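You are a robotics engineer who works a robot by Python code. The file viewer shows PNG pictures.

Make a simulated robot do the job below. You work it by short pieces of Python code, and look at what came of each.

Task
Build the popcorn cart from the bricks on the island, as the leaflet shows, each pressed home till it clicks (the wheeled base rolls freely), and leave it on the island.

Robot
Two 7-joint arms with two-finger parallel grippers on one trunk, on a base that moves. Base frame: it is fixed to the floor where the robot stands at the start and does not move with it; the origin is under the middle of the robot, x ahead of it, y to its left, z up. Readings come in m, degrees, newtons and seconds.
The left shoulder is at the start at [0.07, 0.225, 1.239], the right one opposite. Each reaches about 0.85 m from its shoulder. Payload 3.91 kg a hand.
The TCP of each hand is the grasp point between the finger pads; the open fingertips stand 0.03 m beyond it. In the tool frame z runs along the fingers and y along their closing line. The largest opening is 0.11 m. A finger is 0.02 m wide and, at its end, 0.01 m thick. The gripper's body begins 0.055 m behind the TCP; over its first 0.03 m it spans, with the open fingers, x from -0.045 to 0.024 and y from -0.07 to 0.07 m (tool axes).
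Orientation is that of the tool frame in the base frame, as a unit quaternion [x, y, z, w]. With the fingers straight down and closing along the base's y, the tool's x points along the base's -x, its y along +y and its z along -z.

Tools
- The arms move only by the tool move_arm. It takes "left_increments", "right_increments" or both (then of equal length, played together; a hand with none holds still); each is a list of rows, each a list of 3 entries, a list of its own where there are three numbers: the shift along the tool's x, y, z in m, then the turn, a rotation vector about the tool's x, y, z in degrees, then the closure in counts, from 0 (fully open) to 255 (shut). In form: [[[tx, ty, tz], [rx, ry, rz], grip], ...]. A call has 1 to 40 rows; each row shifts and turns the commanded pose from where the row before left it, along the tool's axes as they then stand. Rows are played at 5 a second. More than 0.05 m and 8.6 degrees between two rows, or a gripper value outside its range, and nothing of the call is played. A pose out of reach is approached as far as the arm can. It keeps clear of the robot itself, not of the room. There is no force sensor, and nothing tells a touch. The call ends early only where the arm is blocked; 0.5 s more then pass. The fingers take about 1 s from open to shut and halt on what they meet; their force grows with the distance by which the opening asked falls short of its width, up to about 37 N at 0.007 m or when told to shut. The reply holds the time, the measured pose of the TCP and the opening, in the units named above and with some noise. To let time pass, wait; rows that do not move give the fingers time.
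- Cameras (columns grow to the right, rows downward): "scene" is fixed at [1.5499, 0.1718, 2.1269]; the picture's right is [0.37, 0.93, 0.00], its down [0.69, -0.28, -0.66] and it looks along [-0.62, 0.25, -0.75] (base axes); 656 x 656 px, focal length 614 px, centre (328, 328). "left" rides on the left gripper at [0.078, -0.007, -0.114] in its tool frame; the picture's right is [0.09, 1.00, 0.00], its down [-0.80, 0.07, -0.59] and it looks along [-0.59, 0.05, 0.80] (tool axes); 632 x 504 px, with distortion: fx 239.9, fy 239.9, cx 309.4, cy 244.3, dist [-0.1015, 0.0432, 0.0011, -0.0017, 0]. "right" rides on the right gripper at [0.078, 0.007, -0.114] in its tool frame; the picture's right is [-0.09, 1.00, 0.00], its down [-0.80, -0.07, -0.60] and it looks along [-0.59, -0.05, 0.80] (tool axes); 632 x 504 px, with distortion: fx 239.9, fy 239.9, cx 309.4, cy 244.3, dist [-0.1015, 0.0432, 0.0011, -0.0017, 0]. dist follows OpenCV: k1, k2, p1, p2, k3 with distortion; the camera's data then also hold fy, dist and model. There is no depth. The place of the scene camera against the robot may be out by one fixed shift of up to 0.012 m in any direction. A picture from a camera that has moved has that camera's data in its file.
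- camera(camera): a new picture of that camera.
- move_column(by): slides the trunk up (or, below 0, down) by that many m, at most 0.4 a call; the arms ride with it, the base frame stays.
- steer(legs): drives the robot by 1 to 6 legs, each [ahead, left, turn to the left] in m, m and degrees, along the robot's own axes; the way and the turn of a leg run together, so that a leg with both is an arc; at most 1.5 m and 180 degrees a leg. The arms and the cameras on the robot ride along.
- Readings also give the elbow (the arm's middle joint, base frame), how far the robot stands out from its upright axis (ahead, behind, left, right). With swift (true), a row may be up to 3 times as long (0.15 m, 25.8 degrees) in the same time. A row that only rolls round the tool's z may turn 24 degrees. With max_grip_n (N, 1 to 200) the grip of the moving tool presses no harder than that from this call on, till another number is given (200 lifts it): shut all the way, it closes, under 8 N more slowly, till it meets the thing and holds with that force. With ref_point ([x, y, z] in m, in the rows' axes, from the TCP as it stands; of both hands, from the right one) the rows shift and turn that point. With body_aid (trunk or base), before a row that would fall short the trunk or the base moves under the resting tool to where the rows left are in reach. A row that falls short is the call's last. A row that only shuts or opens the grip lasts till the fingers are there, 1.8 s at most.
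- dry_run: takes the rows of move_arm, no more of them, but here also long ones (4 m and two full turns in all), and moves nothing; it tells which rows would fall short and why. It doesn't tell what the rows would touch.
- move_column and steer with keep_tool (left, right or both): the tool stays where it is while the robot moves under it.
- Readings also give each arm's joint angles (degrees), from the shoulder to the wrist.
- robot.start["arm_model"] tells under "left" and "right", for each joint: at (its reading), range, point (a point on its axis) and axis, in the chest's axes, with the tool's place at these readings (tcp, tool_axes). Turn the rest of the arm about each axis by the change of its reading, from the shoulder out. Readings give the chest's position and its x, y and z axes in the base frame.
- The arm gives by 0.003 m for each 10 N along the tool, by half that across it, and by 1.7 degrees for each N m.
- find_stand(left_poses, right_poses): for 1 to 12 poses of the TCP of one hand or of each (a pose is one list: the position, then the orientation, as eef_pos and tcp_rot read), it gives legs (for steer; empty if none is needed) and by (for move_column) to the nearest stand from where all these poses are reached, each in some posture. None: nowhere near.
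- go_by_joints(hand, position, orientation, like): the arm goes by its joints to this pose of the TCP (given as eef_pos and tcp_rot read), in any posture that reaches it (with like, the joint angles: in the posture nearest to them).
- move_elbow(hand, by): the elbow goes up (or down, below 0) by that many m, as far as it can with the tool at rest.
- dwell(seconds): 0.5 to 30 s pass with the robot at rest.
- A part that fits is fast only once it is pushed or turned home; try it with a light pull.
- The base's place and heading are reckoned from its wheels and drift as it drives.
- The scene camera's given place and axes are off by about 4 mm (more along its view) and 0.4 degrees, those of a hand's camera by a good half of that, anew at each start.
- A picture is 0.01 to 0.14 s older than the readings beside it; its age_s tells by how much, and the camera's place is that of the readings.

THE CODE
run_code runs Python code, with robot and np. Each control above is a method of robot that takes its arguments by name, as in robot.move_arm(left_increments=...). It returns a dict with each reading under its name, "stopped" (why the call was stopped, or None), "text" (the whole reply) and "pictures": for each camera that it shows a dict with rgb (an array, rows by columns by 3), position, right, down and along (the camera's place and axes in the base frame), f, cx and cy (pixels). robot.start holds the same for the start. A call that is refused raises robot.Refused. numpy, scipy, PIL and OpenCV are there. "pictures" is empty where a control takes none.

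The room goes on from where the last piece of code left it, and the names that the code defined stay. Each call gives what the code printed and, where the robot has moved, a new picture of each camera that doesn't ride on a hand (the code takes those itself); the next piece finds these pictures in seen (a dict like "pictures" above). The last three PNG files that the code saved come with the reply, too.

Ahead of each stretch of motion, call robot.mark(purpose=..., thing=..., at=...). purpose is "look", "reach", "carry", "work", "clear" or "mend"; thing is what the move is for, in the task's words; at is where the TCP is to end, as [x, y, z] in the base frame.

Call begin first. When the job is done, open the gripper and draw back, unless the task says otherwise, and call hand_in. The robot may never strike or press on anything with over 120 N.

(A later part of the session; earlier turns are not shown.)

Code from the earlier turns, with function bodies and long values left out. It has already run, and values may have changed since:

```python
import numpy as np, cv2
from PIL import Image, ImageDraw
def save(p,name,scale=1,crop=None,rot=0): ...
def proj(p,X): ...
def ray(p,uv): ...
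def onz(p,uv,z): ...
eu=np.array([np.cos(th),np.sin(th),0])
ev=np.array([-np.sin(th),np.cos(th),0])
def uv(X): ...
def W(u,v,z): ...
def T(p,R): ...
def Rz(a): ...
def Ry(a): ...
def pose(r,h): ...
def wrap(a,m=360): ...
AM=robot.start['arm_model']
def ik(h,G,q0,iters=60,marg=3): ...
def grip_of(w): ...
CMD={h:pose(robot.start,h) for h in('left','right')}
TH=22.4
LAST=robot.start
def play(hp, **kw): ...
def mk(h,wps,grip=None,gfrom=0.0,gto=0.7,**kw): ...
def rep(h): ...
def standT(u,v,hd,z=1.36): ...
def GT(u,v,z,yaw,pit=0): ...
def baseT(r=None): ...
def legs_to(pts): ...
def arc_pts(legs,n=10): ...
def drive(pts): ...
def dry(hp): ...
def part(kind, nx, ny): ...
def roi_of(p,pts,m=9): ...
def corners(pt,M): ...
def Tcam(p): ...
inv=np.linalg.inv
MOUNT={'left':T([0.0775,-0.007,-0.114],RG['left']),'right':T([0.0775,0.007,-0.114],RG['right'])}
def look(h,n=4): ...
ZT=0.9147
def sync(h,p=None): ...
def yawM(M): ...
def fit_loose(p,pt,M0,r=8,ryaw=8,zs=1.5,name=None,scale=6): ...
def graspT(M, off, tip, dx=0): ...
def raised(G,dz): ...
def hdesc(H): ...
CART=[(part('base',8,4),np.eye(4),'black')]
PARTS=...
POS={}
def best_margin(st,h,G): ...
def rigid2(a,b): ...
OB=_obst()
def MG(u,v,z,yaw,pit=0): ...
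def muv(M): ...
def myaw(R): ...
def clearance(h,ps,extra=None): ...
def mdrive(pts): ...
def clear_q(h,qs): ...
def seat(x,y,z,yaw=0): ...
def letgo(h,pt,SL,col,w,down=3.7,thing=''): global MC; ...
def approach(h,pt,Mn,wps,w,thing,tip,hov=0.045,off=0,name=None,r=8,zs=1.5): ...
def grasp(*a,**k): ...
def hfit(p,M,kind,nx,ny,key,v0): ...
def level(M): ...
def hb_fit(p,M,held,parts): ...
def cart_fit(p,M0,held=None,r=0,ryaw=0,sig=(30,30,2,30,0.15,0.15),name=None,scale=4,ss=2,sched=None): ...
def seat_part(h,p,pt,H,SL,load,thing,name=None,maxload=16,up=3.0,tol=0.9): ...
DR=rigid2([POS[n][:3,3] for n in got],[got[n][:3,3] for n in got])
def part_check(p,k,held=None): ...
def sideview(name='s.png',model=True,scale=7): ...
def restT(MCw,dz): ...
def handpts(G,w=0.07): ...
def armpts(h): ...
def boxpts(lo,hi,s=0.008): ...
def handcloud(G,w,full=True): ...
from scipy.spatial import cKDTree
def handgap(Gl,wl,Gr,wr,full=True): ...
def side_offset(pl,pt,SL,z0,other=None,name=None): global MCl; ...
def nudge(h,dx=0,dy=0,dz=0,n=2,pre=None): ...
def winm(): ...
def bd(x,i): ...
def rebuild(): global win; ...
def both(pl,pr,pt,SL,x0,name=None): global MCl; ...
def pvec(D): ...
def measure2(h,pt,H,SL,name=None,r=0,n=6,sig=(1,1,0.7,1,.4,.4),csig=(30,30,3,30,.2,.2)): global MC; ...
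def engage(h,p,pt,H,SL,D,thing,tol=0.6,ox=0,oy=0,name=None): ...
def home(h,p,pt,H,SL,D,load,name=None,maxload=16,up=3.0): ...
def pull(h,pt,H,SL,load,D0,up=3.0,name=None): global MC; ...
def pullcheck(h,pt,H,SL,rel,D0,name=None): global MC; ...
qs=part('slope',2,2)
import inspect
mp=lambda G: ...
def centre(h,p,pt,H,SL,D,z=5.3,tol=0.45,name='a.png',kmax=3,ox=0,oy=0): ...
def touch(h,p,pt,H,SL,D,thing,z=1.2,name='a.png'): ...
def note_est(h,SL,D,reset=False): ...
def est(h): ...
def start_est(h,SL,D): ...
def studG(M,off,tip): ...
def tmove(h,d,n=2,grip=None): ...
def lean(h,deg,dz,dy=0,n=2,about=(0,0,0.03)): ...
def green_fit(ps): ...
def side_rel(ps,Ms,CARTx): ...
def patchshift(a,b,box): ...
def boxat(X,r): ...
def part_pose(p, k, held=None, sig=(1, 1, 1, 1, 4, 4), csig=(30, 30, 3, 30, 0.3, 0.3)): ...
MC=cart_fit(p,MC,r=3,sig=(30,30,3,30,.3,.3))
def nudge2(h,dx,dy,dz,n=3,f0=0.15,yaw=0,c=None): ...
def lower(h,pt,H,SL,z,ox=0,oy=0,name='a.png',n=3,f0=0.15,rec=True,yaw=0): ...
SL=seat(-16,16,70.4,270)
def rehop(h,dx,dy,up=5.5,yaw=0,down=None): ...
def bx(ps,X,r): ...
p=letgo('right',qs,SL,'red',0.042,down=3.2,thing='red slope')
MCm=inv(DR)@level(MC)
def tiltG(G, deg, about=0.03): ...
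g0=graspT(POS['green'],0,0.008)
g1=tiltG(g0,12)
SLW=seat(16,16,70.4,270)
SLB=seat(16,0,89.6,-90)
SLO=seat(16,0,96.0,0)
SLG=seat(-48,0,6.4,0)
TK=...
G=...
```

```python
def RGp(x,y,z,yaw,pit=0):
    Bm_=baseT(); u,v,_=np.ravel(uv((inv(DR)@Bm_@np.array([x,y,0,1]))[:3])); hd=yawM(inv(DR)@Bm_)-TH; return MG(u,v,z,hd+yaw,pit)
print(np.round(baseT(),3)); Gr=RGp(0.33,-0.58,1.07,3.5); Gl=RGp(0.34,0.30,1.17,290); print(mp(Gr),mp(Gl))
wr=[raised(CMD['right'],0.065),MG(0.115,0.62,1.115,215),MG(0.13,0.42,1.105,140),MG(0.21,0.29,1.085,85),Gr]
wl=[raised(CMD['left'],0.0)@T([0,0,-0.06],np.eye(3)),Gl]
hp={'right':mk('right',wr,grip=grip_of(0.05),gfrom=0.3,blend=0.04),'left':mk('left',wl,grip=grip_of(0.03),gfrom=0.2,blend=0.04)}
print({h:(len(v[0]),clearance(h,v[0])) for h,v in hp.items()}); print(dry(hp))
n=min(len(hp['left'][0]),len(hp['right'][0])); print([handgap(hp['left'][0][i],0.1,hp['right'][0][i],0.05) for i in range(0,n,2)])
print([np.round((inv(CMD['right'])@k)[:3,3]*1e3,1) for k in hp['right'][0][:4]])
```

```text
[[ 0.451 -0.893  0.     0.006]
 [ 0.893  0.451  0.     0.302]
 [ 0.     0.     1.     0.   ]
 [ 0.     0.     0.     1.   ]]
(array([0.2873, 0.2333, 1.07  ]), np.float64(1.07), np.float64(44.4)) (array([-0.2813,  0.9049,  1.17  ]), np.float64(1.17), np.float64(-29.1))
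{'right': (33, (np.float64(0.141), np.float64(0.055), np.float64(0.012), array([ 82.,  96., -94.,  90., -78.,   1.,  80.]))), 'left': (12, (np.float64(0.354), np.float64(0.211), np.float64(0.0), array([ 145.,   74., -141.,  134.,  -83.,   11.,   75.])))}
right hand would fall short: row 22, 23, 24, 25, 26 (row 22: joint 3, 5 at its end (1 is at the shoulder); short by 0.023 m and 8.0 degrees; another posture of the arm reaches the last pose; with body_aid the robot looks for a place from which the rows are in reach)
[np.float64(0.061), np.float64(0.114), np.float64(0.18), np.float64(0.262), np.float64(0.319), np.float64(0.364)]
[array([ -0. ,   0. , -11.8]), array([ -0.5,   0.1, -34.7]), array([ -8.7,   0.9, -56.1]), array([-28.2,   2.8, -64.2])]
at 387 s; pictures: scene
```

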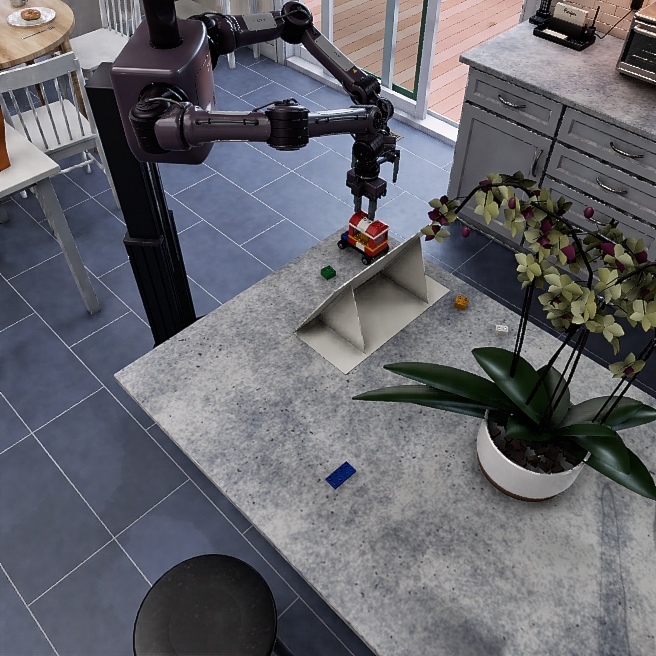

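```python
Gr=RGp(0.33,-0.58,1.05,3.5); Gl=RGp(0.42,0.30,1.135,290)
wr=[raised(CMD['right'],0.06),MG(0.12,0.62,1.095,220),MG(0.15,0.42,1.06,150),MG(0.22,0.29,1.05,90),Gr]
wl=[CMD['left']@T([0,0,-0.05],np.eye(3)),Gl]
hp={'right':mk('right',wr,grip=grip_of(0.05),gfrom=0.3,blend=0.04),'left':mk('left',wl,grip=grip_of(0.03),gfrom=0.2,blend=0.04)}
cl={h:(len(v[0]),clearance(h,v[0])) for h,v in hp.items()}; print(cl); t=dry(hp); print(t)
print([np.round((inv(CMD['right'])@k)[:3,3]*1e3,1) for k in hp['right'][0][:6]])
if 'every row' in t and 'short' not in t and cl['right'][1][1]>0.02:
    robot.mark(purpose='clear',thing='red slope',at=Gr[:3,3].tolist()); play(hp); rep('right'); rep('left')
    sideview_=None; pl=look('left',8); save(pl,'b.png',2,None,180)
```

```text
{'right': (33, (np.float64(0.123), np.float64(0.026), np.float64(0.0), array([  97.,   96., -112.,   89.,  -76.,   -1.,   79.]))), 'left': (12, (np.float64(0.353), np.float64(0.21), np.float64(0.0), array([ 133.,   58., -143.,  117.,  -67.,   13.,   72.])))}
every row is in reach
[array([ -0. ,   0. , -11.7]), array([ -1. ,   0.2, -33.7]), array([-11.3,   1.5, -52.2]), array([-34. ,   4.3, -56.2]), array([-61. ,   7.6, -53.1]), array([-88. ,  10.9, -50. ])]
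right at [0.2876 0.2142 1.0493] err mm [ 1.1 -0.  -0.7] rot err [ 0.25  0.03 -0.11] open 0.0503 q [95.3, 95.9, -109.7, 89.1, -75.3, -0.2, 79.6] t 394.5
left at [-0.219   0.9383  1.1374] err mm [ 1.7 -0.7  2.4] rot err [ 0.35  0.09 -0.2 ] open 0.0305 q [120.7, 63.8, -125.2, 116.2, -77.7, 8.1, 69.2] t 394.5
at 394 s; pictures: scene, b.png
```

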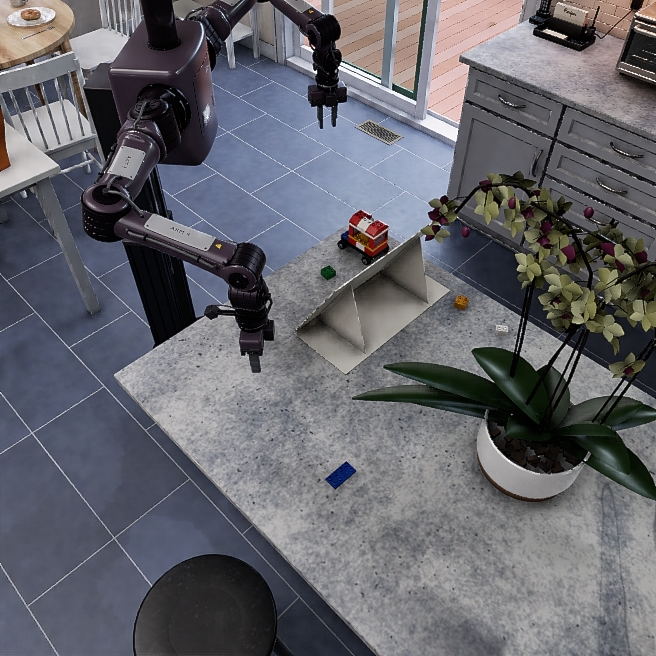

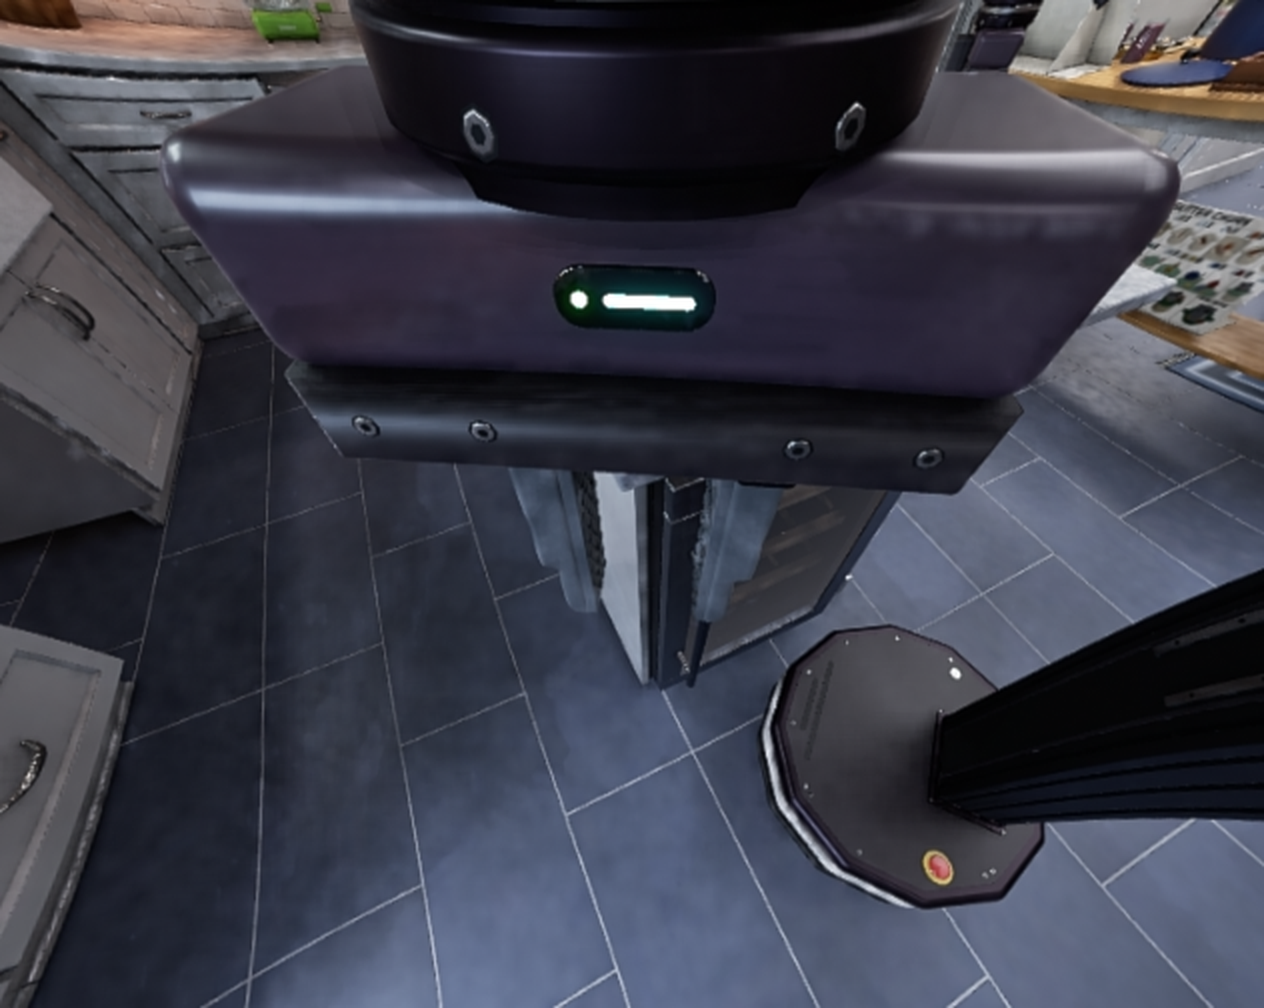

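```python
def odom_pts(pts):
    o=[]
    for u,v,hd in pts:
        M_=DR@T(W(u,v,0),Rz(TH+hd)); a=np.ravel(uv(M_[:3,3])); o.append((a[0],a[1],yawM(M_)-TH))
    return o
def simdrive(pts,n=8):
    legs=legs_to(odom_pts(pts)); B=baseT(); out=[]
    for a,l,t in legs:
        for i in range(1,n+1):
            f=i/n; th=np.radians(t*f)
            if abs(th)<1e-6: d=np.array([a*f,l*f])
            else: d=np.array([[np.sin(th),-(1-np.cos(th))],[1-np.cos(th),np.sin(th)]])@np.array([a,l])*f/th
            out.append(B@T([d[0],d[1],0],Rz(t*f)))
        B=out[-1]
    return legs,out
def drive_report(pts):
    legs,out=simdrive(pts); print(np.round(legs,3)); B0_=baseT()
    for B in out[1::2]:
        c=muv(B); row=[np.round(c[:2],2),round(wrap(yawM(inv(DR)@B)-TH))]
        def drect(p,u0,v0,v1): return np.hypot(max(u0-p[0],0),max(v0-p[1],p[1]-v1,0))
        row.append(round(min(drect(c,0,0.34,0.8775),drect(c,0.065,0.196,0.8775))-0.275,3))
        for h in ('left','right'):
            G=B@inv(B0_)@CMD[h]; dd=cKDTree(OBo).query(handcloud(G,0.05,True))[0].min(); row+= [h[0],np.round(muv(G)[:2],2),round(dd,3)]
        print(*row)
OBo=(DR[:3,:3]@OB.T).T+DR[:3,3]
drive_report([(-0.35,0.18,65),(-0.14,-0.07,85)])
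```

```text
[[-0.227 -0.161 24.095]
 [-0.188 -0.269 20.   ]]
[-0.35  0.39] 47 0.08 l [-0.29  0.9 ] 0.521 r [0.29 0.23] 0.105
[-0.36  0.32] 53 0.086 l [-0.35  0.83] 0.571 r [0.3  0.23] 0.108
[-0.36  0.25] 59 0.095 l [-0.4   0.76] 0.619 r [0.31 0.23] 0.111
[-0.35  0.18] 65 0.11 l [-0.44  0.69] 0.666 r [0.32 0.23] 0.115
[-0.31  0.11] 70 0.106 l [-0.44  0.61] 0.671 r [0.35 0.22] 0.122
[-0.26  0.05] 75 0.079 l [-0.44  0.53] 0.659 r [0.39 0.21] 0.119
[-0.2  -0.01] 80 0.064 l [-0.42  0.45] 0.642 r [0.43 0.21] 0.104
[-0.14 -0.07] 85 0.061 l [-0.4   0.37] 0.624 r [0.47 0.21] 0.092
at 394 s; pictures: none, as the robot has not moved
```

```python
robot.mark(purpose='reach',thing='blue plate',at=(DR@graspT(POS['blB'],90,0.002))[:3,3].tolist())
mdrive([(-0.35,0.18,65),(-0.14,-0.07,85)])
p=look('right',6); sync('right',p); pl=look('left',6); sync('left',pl)
Mn=DR@POS['blB']; qb=part('plate',2,4)
r=roi_of(p,corners(qb,Mn),0); print(r)
im=Image.fromarray(p['rgb'].astype(np.uint8)).resize((1264,1008)); d_=ImageDraw.Draw(im); d_.rectangle([v*2 for v in r],outline='cyan'); im.save('b.png'); save(pl,'c.png',2)
```

```text
robot at [-0.1397 -0.0974] heading 84.5 t 398.3
map [-0.1384 -0.0796  0.    ] yaw 84.60
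(np.float64(164.5515141300697), np.float64(144.83628126459206), np.float64(217.63881999249662), np.float64(208.3260355363132))
at 398 s; pictures: scene, b.png, c.png
```

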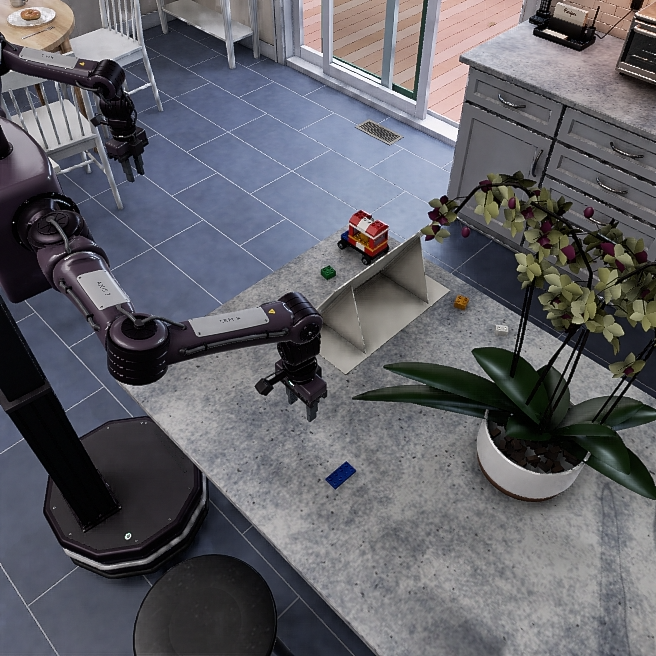

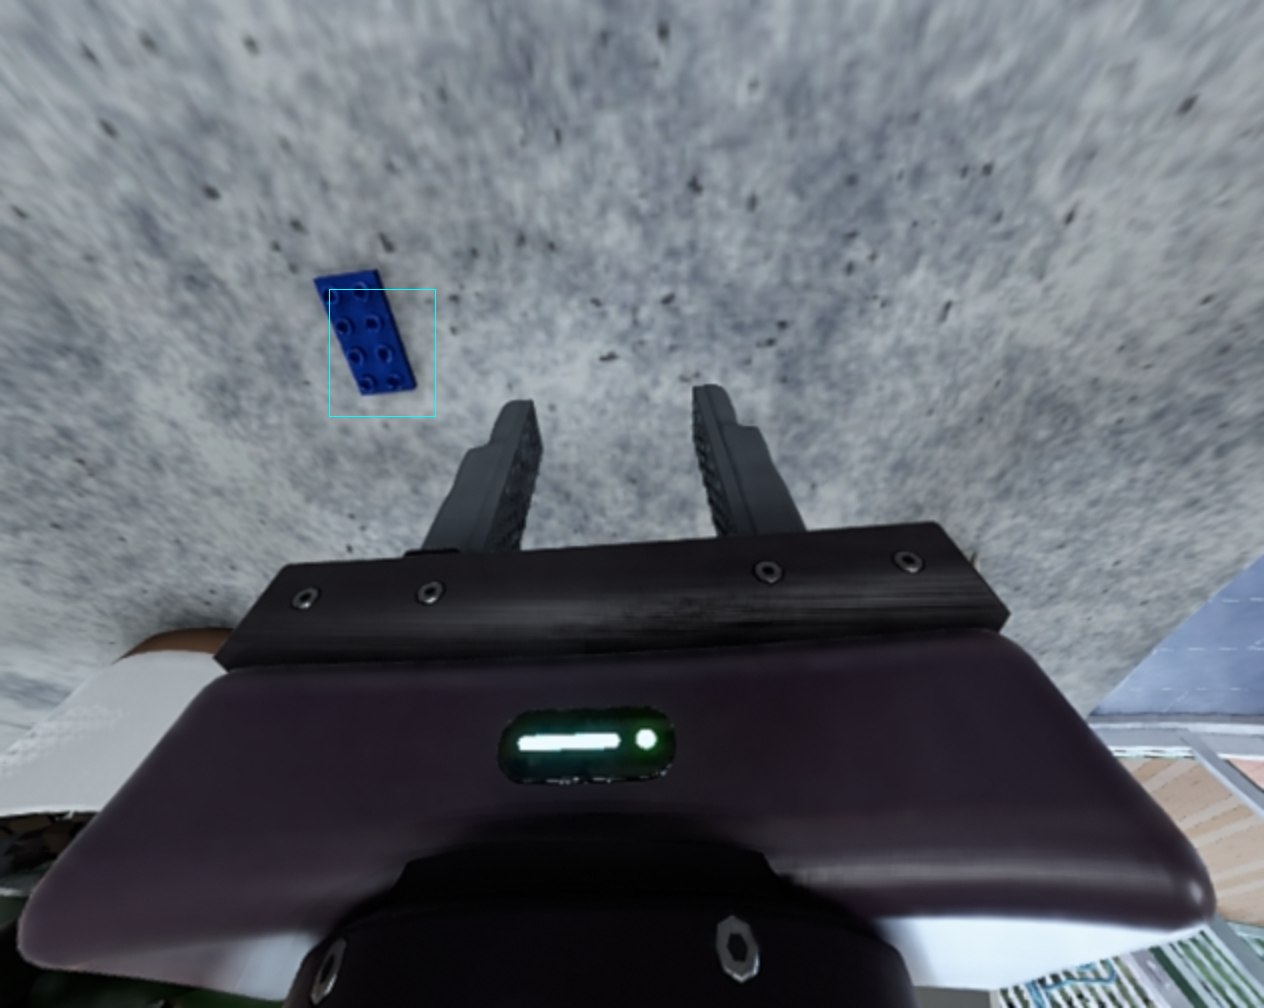

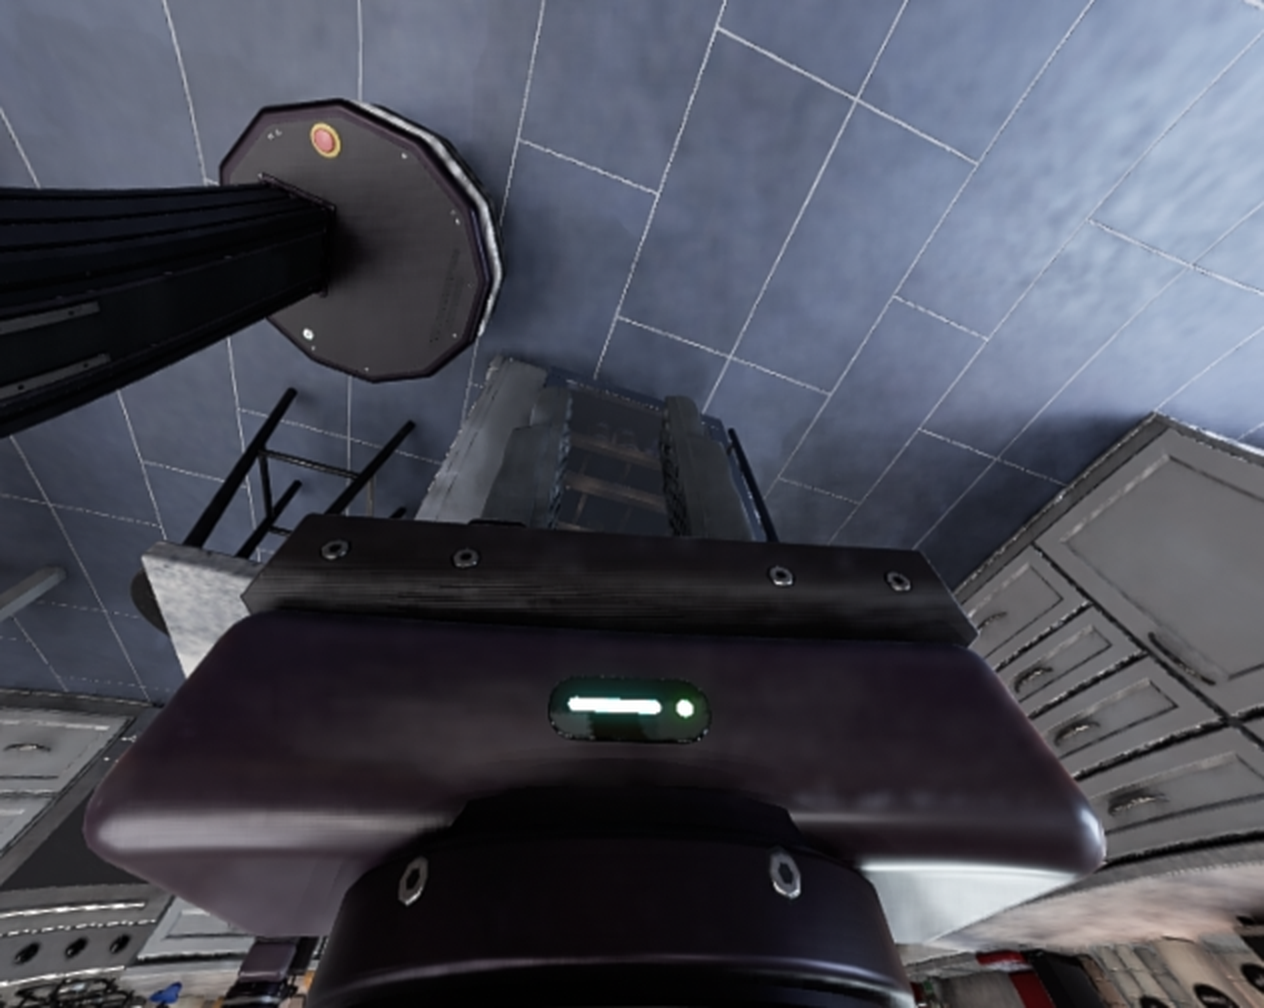

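```python
M=fit_loose(p,qb,Mn,r=22,ryaw=4,zs=0.5,name='a.png'); print(np.round(muv(M),4),round(yawM(inv(DR)@M)-TH,2))
```

```text
fit [0.5965 0.1711 0.9158] yaw -1.43 dx [  5.67 -11.55   1.06   0.2 ] sg [0.1  0.08 0.18 0.09] [0.808]
[0.5973 0.1903 0.9158] -1.33
at 398 s; pictures: a.png
```

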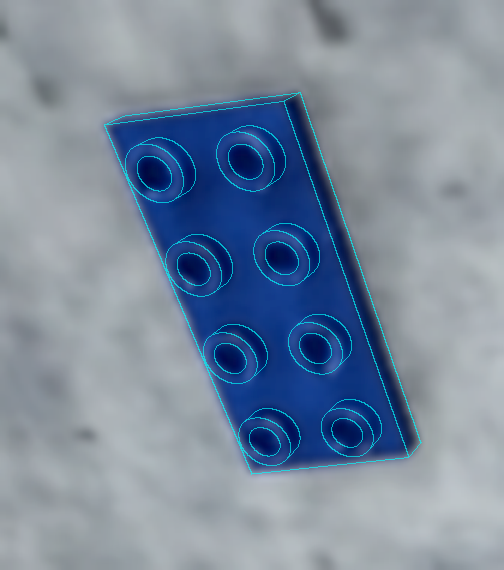

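```python
DR=T(np.r_[(M-Mn)[:2,3],0],np.eye(3))@DR; OBo=(DR[:3,:3]@OB.T).T+DR[:3,3]; MC=DR@MCm
Mn=M.copy(); Mn[2,3]=ZT
p,M=approach('right',qb,Mn,[],0.048,'blue plate',0.002,hov=0.03,off=90,name='a.png',r=5,zs=2.0); print(hdesc(inv(p['tool'])@M))
```

```text
rows 7 clear (np.float64(0.089), np.float64(0.057), np.float64(0.0), array([  80.,   76., -120.,   47.,  -57.,   24.,   65.]))
right at [0.5982 0.1681 0.9716] err mm [ 2.7 -2.1 -3.1] rot err [0.1  0.35 0.22] open 0.0488 q [77.1, 76.6, -116.9, 46.2, -57.1, 24.1, 63.2] t 400.3
fit [0.5964 0.1702 0.9147] yaw -1.43 dx [-0.03 -0.91  0.03  0.  ] sg [0.03 0.07 0.14 0.07] [0.717]
[-1.86  1.5  56.89] yaw/pitch/roll [-90.19  -0.3   -0.21]
at 400 s; pictures: scene, a.png
```

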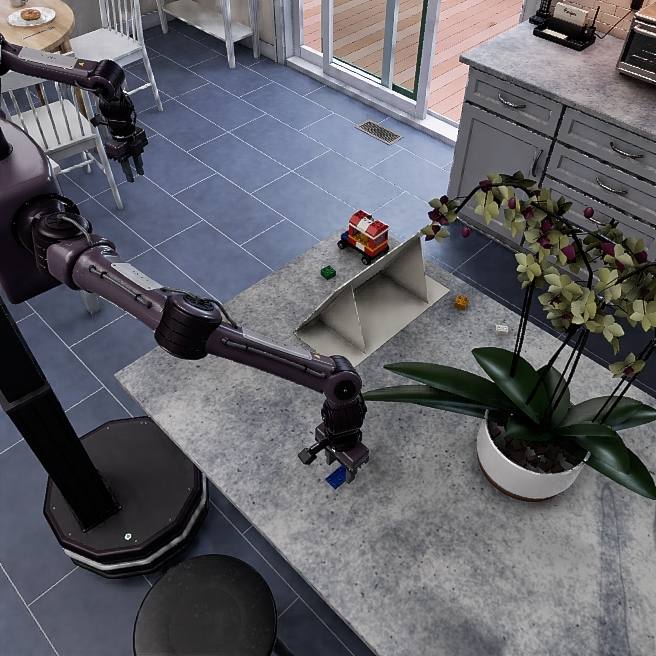

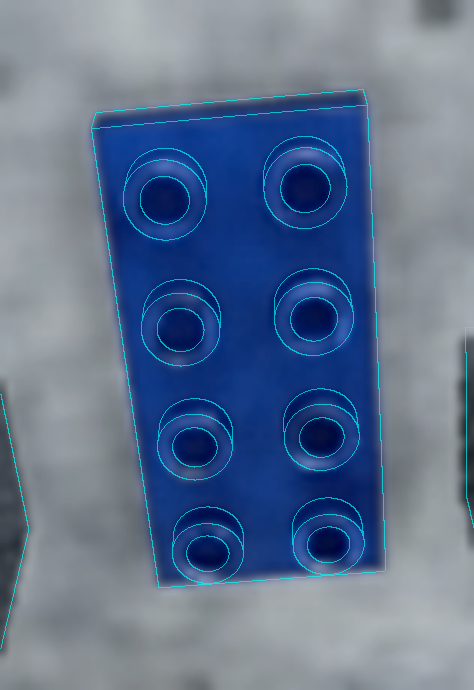

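```python
q,HBl=grasp('right',p,M,qb,90,0.0021,name='a.png'); HB0=HBl.copy()
assert 30.8<HBl[2,3]*1e3<34.3 and abs(q['open']-0.0304)<0.0012
sync('right',q)
Gr=RGp(0.42,-0.30,1.135,75); print(mp(Gr))
wr=[raised(CMD['right'],0.04),RGp(0.36,-0.58,1.04,25),Gr]
hp={'right':mk('right',wr,blend=0.04)}; cl=clearance('right',hp['right'][0]); t=dry(hp); print(len(hp['right'][0]),cl,t)
assert 'every row' in t and cl[1]>0.02
robot.mark(purpose='carry',thing='blue plate',at=(DR@graspT(MCm@SLB,90,0.002))[:3,3].tolist())
play(hp); rep('right')
route=[(-0.36,0.16,55),(-0.40,0.62,10),(-0.38,1.06,-35),(-0.12,1.32,-68),(0.09,1.31,-80)]
drive_report(route)
```

```text
right at [0.5981 0.1689 0.9476] err mm [ 2.  -0.6  0.8] rot err [ 0.03 -0.16 -0.36] open 0.031 q [71.4, 73.5, -116.3, 43.5, -52.5, 26.0, 66.8] t 402.5
fit [0.598  0.1694 0.9159] yaw -1.26 dx [-0.23  0.49  1.12  0.17] sg [0.03 0.06 0.14 0.07] [0.535]
in hand [-0.48  0.23 31.75] yaw/pitch/roll [-89.46   0.2    0.03]
(array([0.1946, 0.3218, 1.135 ]), np.float64(1.135), np.float64(159.6))
15 (np.float64(0.083), np.float64(0.034), np.float64(0.0), array([ 109.,   64., -111.,  114.,  -83.,    6.,   64.])) every row is in reach
right at [0.1979 0.2916 1.1361] err mm [-1.3 -0.6  1.1] rot err [0.11 0.23 0.16] open 0.031 q [114.3, 64.3, -117.6, 115.4, -80.3, 6.8, 64.2] t 406.7
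[[  0.141   0.285 -29.605]
 [  0.219   0.42  -45.   ]
 [ -0.078   0.445 -45.   ]
 [ -0.042   0.37  -33.   ]
 [  0.068   0.199 -12.   ]]
[-0.21 -0.02] 77 0.075 l [-0.41  0.45] 0.633 r [0.18 0.32] 0.111
[-0.27  0.03] 70 0.095 l [-0.41  0.53] 0.637 r [0.16 0.32] 0.123
[-0.32  0.09] 62 0.121 l [-0.39  0.6 ] 0.616 r [0.14 0.33] 0.134
[-0.36  0.16] 55 0.127 l [-0.37  0.68] 0.588 r [0.13 0.33] 0.144
[-0.4   0.27] 44 0.135 l [-0.31  0.78] 0.53 r [0.11 0.34] 0.157
[-0.43  0.39] 32 0.151 l [-0.24  0.87] 0.46 r [0.09 0.36] 0.168
[-0.42  0.5 ] 21 0.149 l [-0.14  0.94] 0.392 r [0.08 0.38] 0.177
[-0.4   0.62] 10 0.125 l [-0.04  0.99] 0.328 r [0.07 0.4 ] 0.183
[-0.43  0.73] -1 0.153 l [-0.    1.02] 0.31 r [-0.01  0.42] 0.252
[-0.43  0.84] -12 0.159 l [0.04 1.05] 0.29 r [-0.09  0.46] 0.317
[-0.42  0.95] -24 0.15 l [0.09 1.06] 0.266 r [-0.15  0.51] 0.377
[-0.38  1.06] -35 0.147 l [0.14 1.07] 0.238 r [-0.21  0.57] 0.428
[-0.33  1.14] -43 0.146 l [0.18 1.07] 0.216 r [-0.23  0.63] 0.451
[-0.27  1.21] -52 0.152 l [0.23 1.07] 0.193 r [-0.24  0.69] 0.468
[-0.2   1.27] -60 0.165 l [0.27 1.06] 0.168 r [-0.25  0.76] 0.476
[-0.12  1.32] -68 0.183 l [0.32 1.05] 0.142 r [-0.24  0.82] 0.477
[-0.07  1.32] -71 0.174 l [0.36 1.03] 0.117 r [-0.21  0.83] 0.455
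[-0.01  1.32] -74 0.168 l [0.39 1.  ] 0.1 r [-0.19  0.83] 0.433
[0.04 1.32] -77 0.164 l [0.43 0.98] 0.096 r [-0.16  0.84] 0.41
[0.09 1.31] -80 0.157 l [0.46 0.95] 0.105 r [-0.13  0.84] 0.385
at 407 s; pictures: scene, a.png
```

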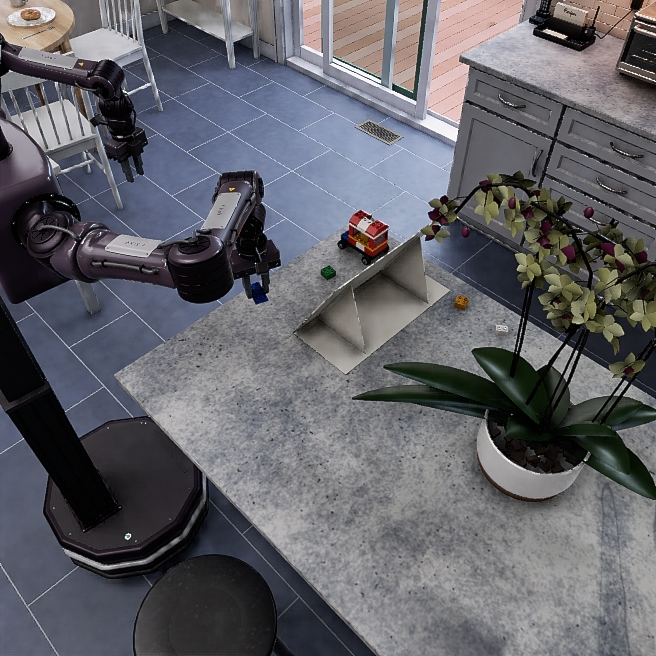

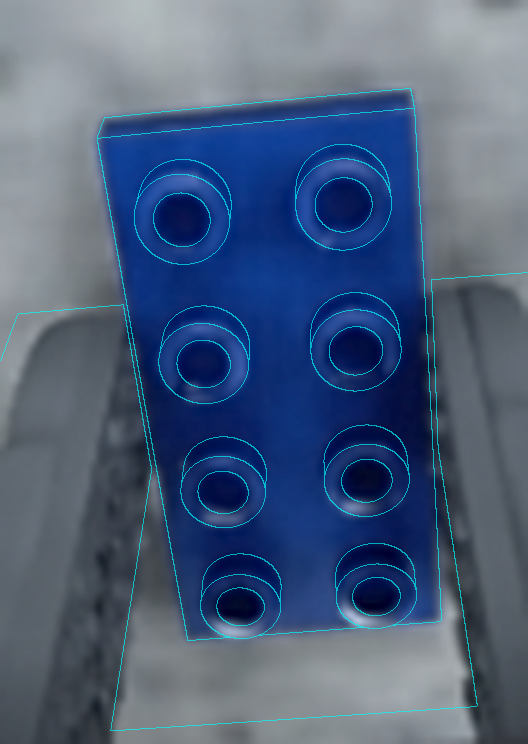

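```python
sc_=seen['scene']
for nm,px in (('chair leg',(120,208)),('chair2',(160,110)),('cab corner',(447,222)),('white table leg',(95,313)),('vent',(380,132))):
    d=np.array(sc_['along'])+np.array(sc_['right'])*(px[0]-328)/sc_['f']+np.array(sc_['down'])*(px[1]-328)/sc_['f']; o=np.array(sc_['position']); X=o+d*(-o[2]/d[2]); print(nm,np.round(uv(X),2))
print(sc_['position'])
```

```text
chair leg [[-1.77  0.85  0.  ]]
chair2 [[-2.51  1.62  0.  ]]
cab corner [[-0.41  2.06  0.  ]]
white table leg [[-1.15  0.33  0.  ]]
vent [[-1.29  2.47  0.  ]]
[1.5499 0.1718 2.1269]
at 407 s; pictures: none, as the robot has not moved
```

```python
mdrive(route)
p=look('right',6); sync('right',p); pl=look('left',6); sync('left',pl)
def boxes(p,name):
    im=Image.fromarray(p['rgb'].astype(np.uint8)).resize((1264,1008)); d_=ImageDraw.Draw(im)
    for n,X in (('wsB',corners(qs,DR@POS['wsB'])),('o',corners(qs,DR@POS['o22B'])),('g',corners(qs,DR@POS['green'])),('cart',np.concatenate([corners(a,DR@MCm@m) for a,m,_ in CART]))):
        try:
            r=roi_of(p,X,0); d_.rectangle([v*2 for v in r],outline='cyan')
        except Exception as e: pass
    im.save(name)
boxes(p,'b.png'); boxes(pl,'c.png')
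```

```text
robot at [0.1137 1.3048] heading -80.9 t 417.8
map [0.1071 1.3348 0.    ] yaw -80.80
at 418 s; pictures: scene, b.png, c.png
```

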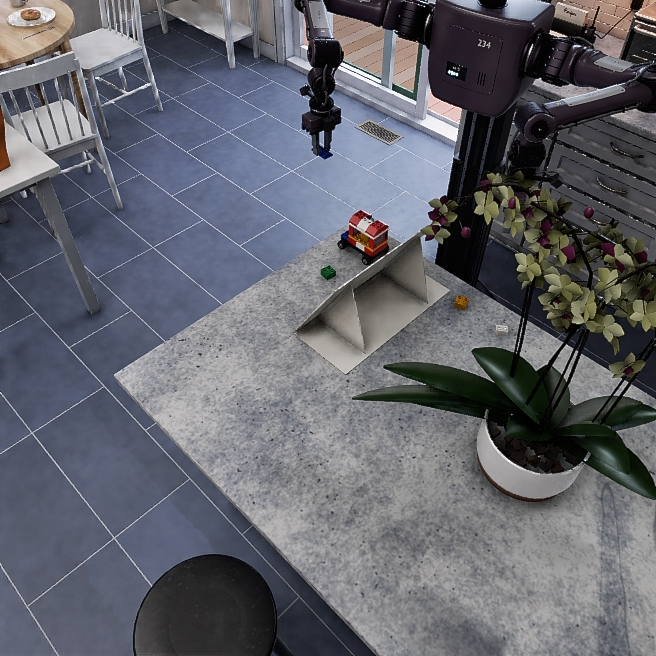

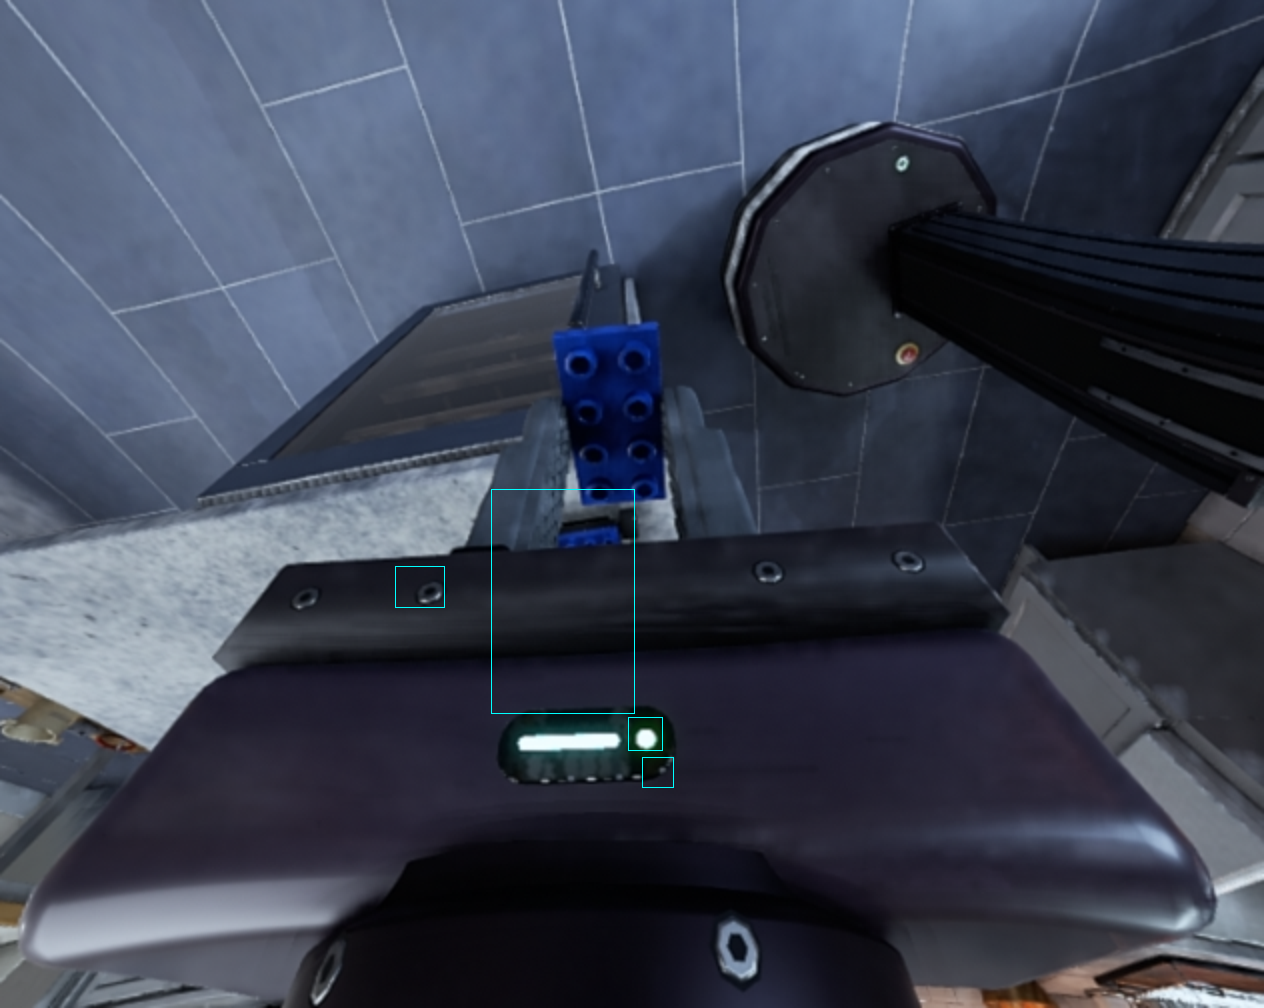

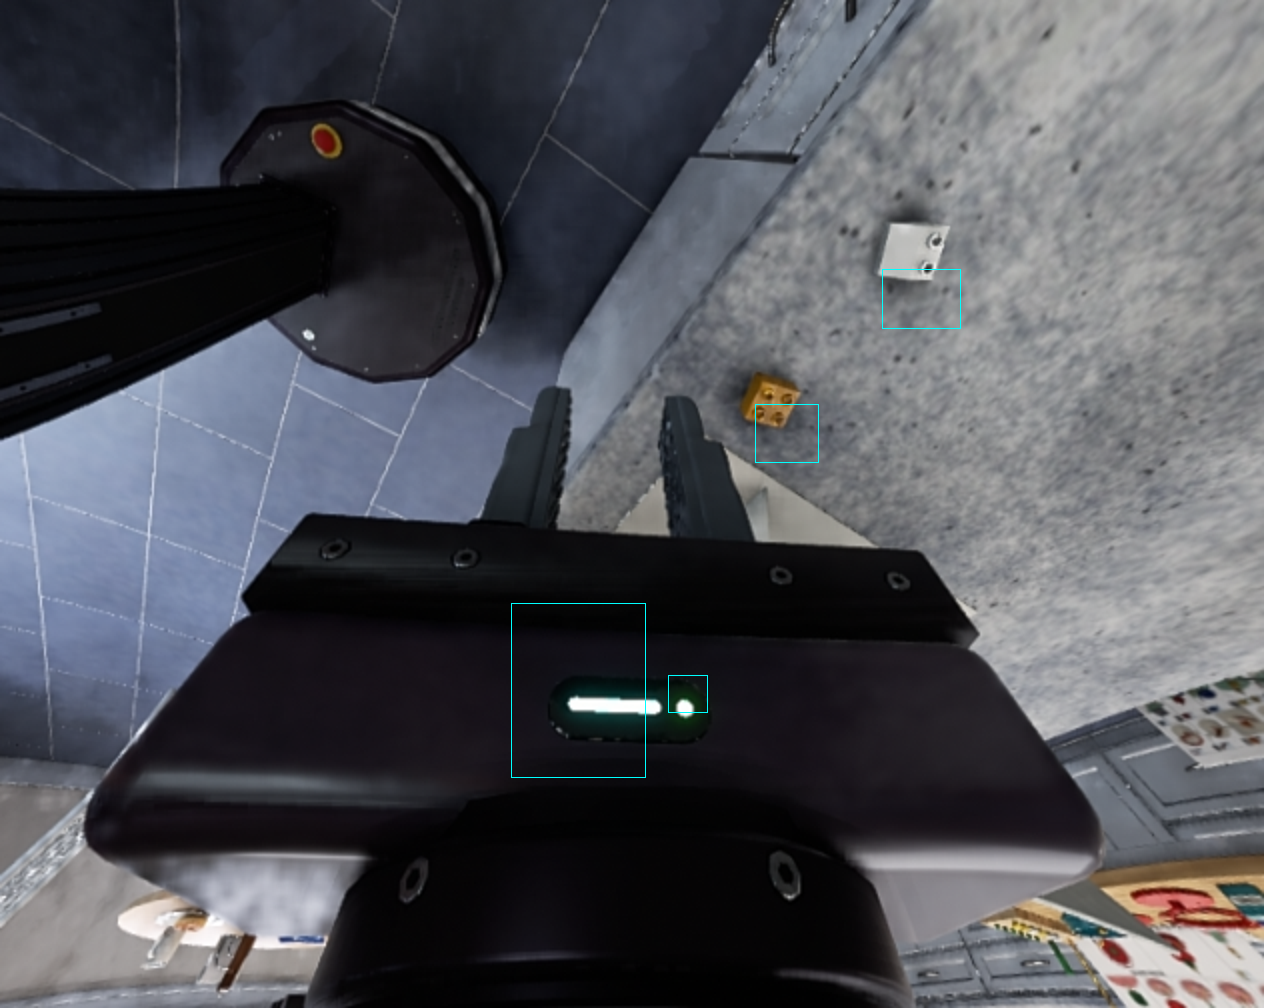

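```python
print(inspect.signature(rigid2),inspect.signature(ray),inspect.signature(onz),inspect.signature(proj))
q22=part('brick',2,2)
def onplane(p,px,z):
    K=np.array([[239.9,0,309.4],[0,239.9,244.3],[0,0,1]]); n=cv2.undistortPoints(np.array([[px]],float),K,np.array([-0.1015,0.0432,0.0011,-0.0017,0]))[0,0]
    C=Tcam(p); d=C[:3,:3]@np.r_[n,1]; return C[:3,3]+d*(z-C[2,3])/d[2]
fits={}
for n,pt,px in (('wsB',qs,(457,126)),('o22B',q22,(386,200))):
    M0=(DR@POS[n]).copy(); M0[:3,3]=onplane(pl,px,ZT+0.011); M0[2,3]=ZT
    fits[n]=fit_loose(pl,pt,M0,r=8,ryaw=8,zs=0.3,name='a.png' if n=='wsB' else 'b.png',scale=9); print(n,np.round(muv(fits[n]),4),round(wrap(yawM(inv(DR)@fits[n])-TH),1))
E=np.array([uv(inv(DR)[:3,:3]@onplane(pl,px,ZT)+inv(DR)[:3,3])[0] for px in ((465,2),(440,35),(399,82),(350,150),(300,220))]); print(np.round(E,3))
E2=np.array([uv(inv(DR)[:3,:3]@onplane(p,px,ZT)+inv(DR)[:3,3])[0] for px in ((3,275),(100,254),(200,237),(245,228))]); print(np.round(E2,3))
save(pl,'c.png',4,(270,0,520,270))
```

```text
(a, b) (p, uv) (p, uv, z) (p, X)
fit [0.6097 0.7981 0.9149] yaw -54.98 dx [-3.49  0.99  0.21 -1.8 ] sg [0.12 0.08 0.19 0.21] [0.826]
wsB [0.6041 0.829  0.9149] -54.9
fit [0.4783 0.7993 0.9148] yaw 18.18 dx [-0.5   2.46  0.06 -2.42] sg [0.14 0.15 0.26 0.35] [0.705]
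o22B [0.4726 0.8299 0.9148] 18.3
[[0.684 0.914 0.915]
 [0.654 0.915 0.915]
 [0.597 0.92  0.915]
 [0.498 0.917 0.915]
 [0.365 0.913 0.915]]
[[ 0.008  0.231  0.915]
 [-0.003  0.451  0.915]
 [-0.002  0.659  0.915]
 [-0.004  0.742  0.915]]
at 418 s; pictures: a.png, b.png, c.png
```

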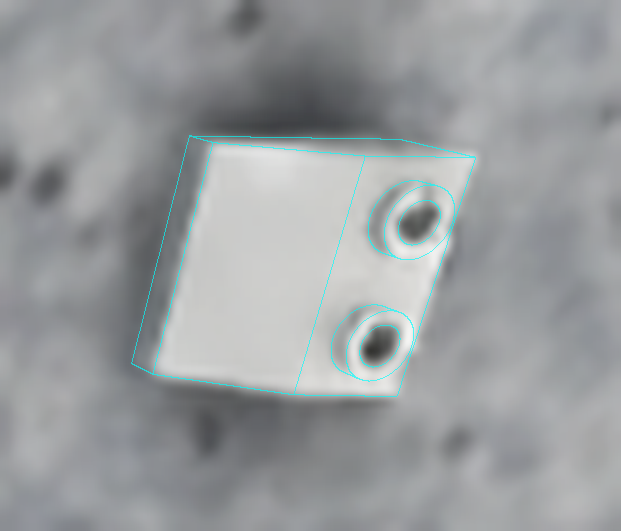

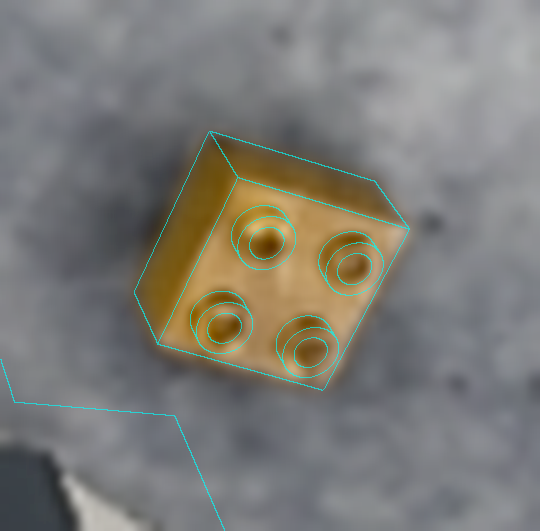

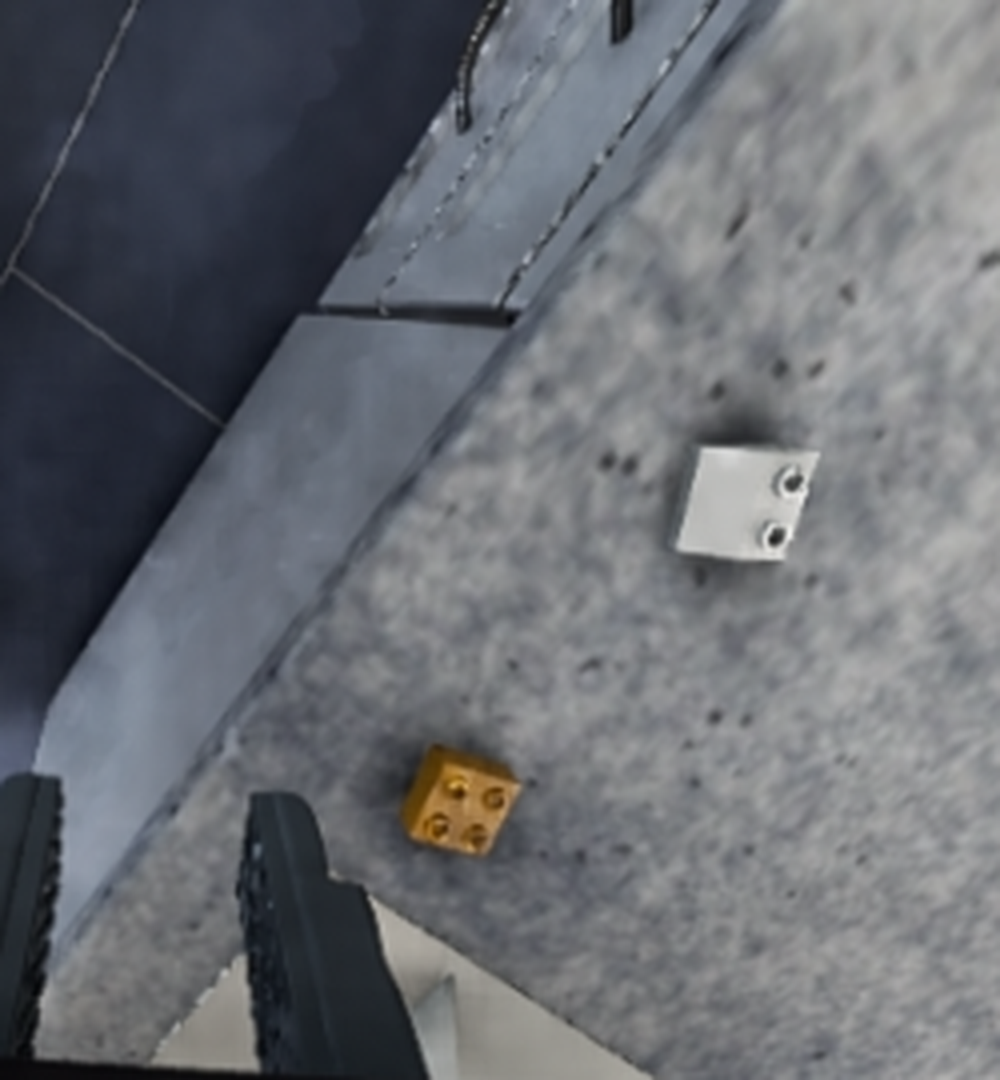

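```python
DR=T(0.008*eu+0.032*ev,np.eye(3))@DR; OBo=(DR[:3,:3]@OB.T).T+DR[:3,3]; MC=DR@MCm
for n in fits: POS[n]=inv(DR)@fits[n]
print(np.round(muv(baseT()),3))
drive_report([(0.11,1.228,-81)])
```

```text
[0.099 1.303 0.   ]
[[ 0.076 -0.001 -0.205]]
[0.1  1.28] -81 0.132 l [0.47 0.92] 0.094 r [-0.12  0.82] 0.375
[0.1  1.27] -81 0.113 l [0.47 0.9 ] 0.087 r [-0.12  0.8 ] 0.371
[0.11 1.25] -81 0.094 l [0.47 0.88] 0.08 r [-0.12  0.78] 0.369
[0.11 1.23] -81 0.075 l [0.47 0.86] 0.073 r [-0.12  0.76] 0.367
at 418 s; pictures: none, as the robot has not moved
```

```python
robot.mark(purpose='reach',thing='white slope',at=studG(DR@POS['wsB'],-90,0.0192)[:3,3].tolist())
mdrive([(0.11,1.228,-81)])
p=look('right',6); sync('right',p); pl=look('left',6); sync('left',pl)
f2={}
for n,pt in (('wsB',qs),('o22B',q22)):
    f2[n]=fit_loose(pl,pt,DR@POS[n],r=10,ryaw=0,zs=0.3,name='a.png' if n=='wsB' else None,scale=8); print(n,np.round(muv(f2[n])-uv(POS[n][:3,3])[0],4),round(wrap(yawM(inv(DR)@f2[n])-TH),1))
boxes(p,'b.png'); boxes(pl,'c.png')
```

```text
robot at [0.1212 1.2257] heading -81.2 t 419.6
map [0.1068 1.2237 0.    ] yaw -81.10
fit [0.6102 0.7957 0.915 ] yaw -54.30 dx [ 2.19 -1.02  0.12  0.68] sg [0.1  0.07 0.22 0.2 ] [0.828]
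wsB [ 0.0004 -0.0024  0.0001] -54.2
fit [0.478  0.7972 0.9147] yaw 17.65 dx [-0.93 -1.89 -0.06 -0.53] sg [0.15 0.13 0.24 0.37] [0.591]
o22B [-0.0003 -0.0021 -0.0001] 17.8
at 420 s; pictures: scene, a.png, b.png, c.png
```

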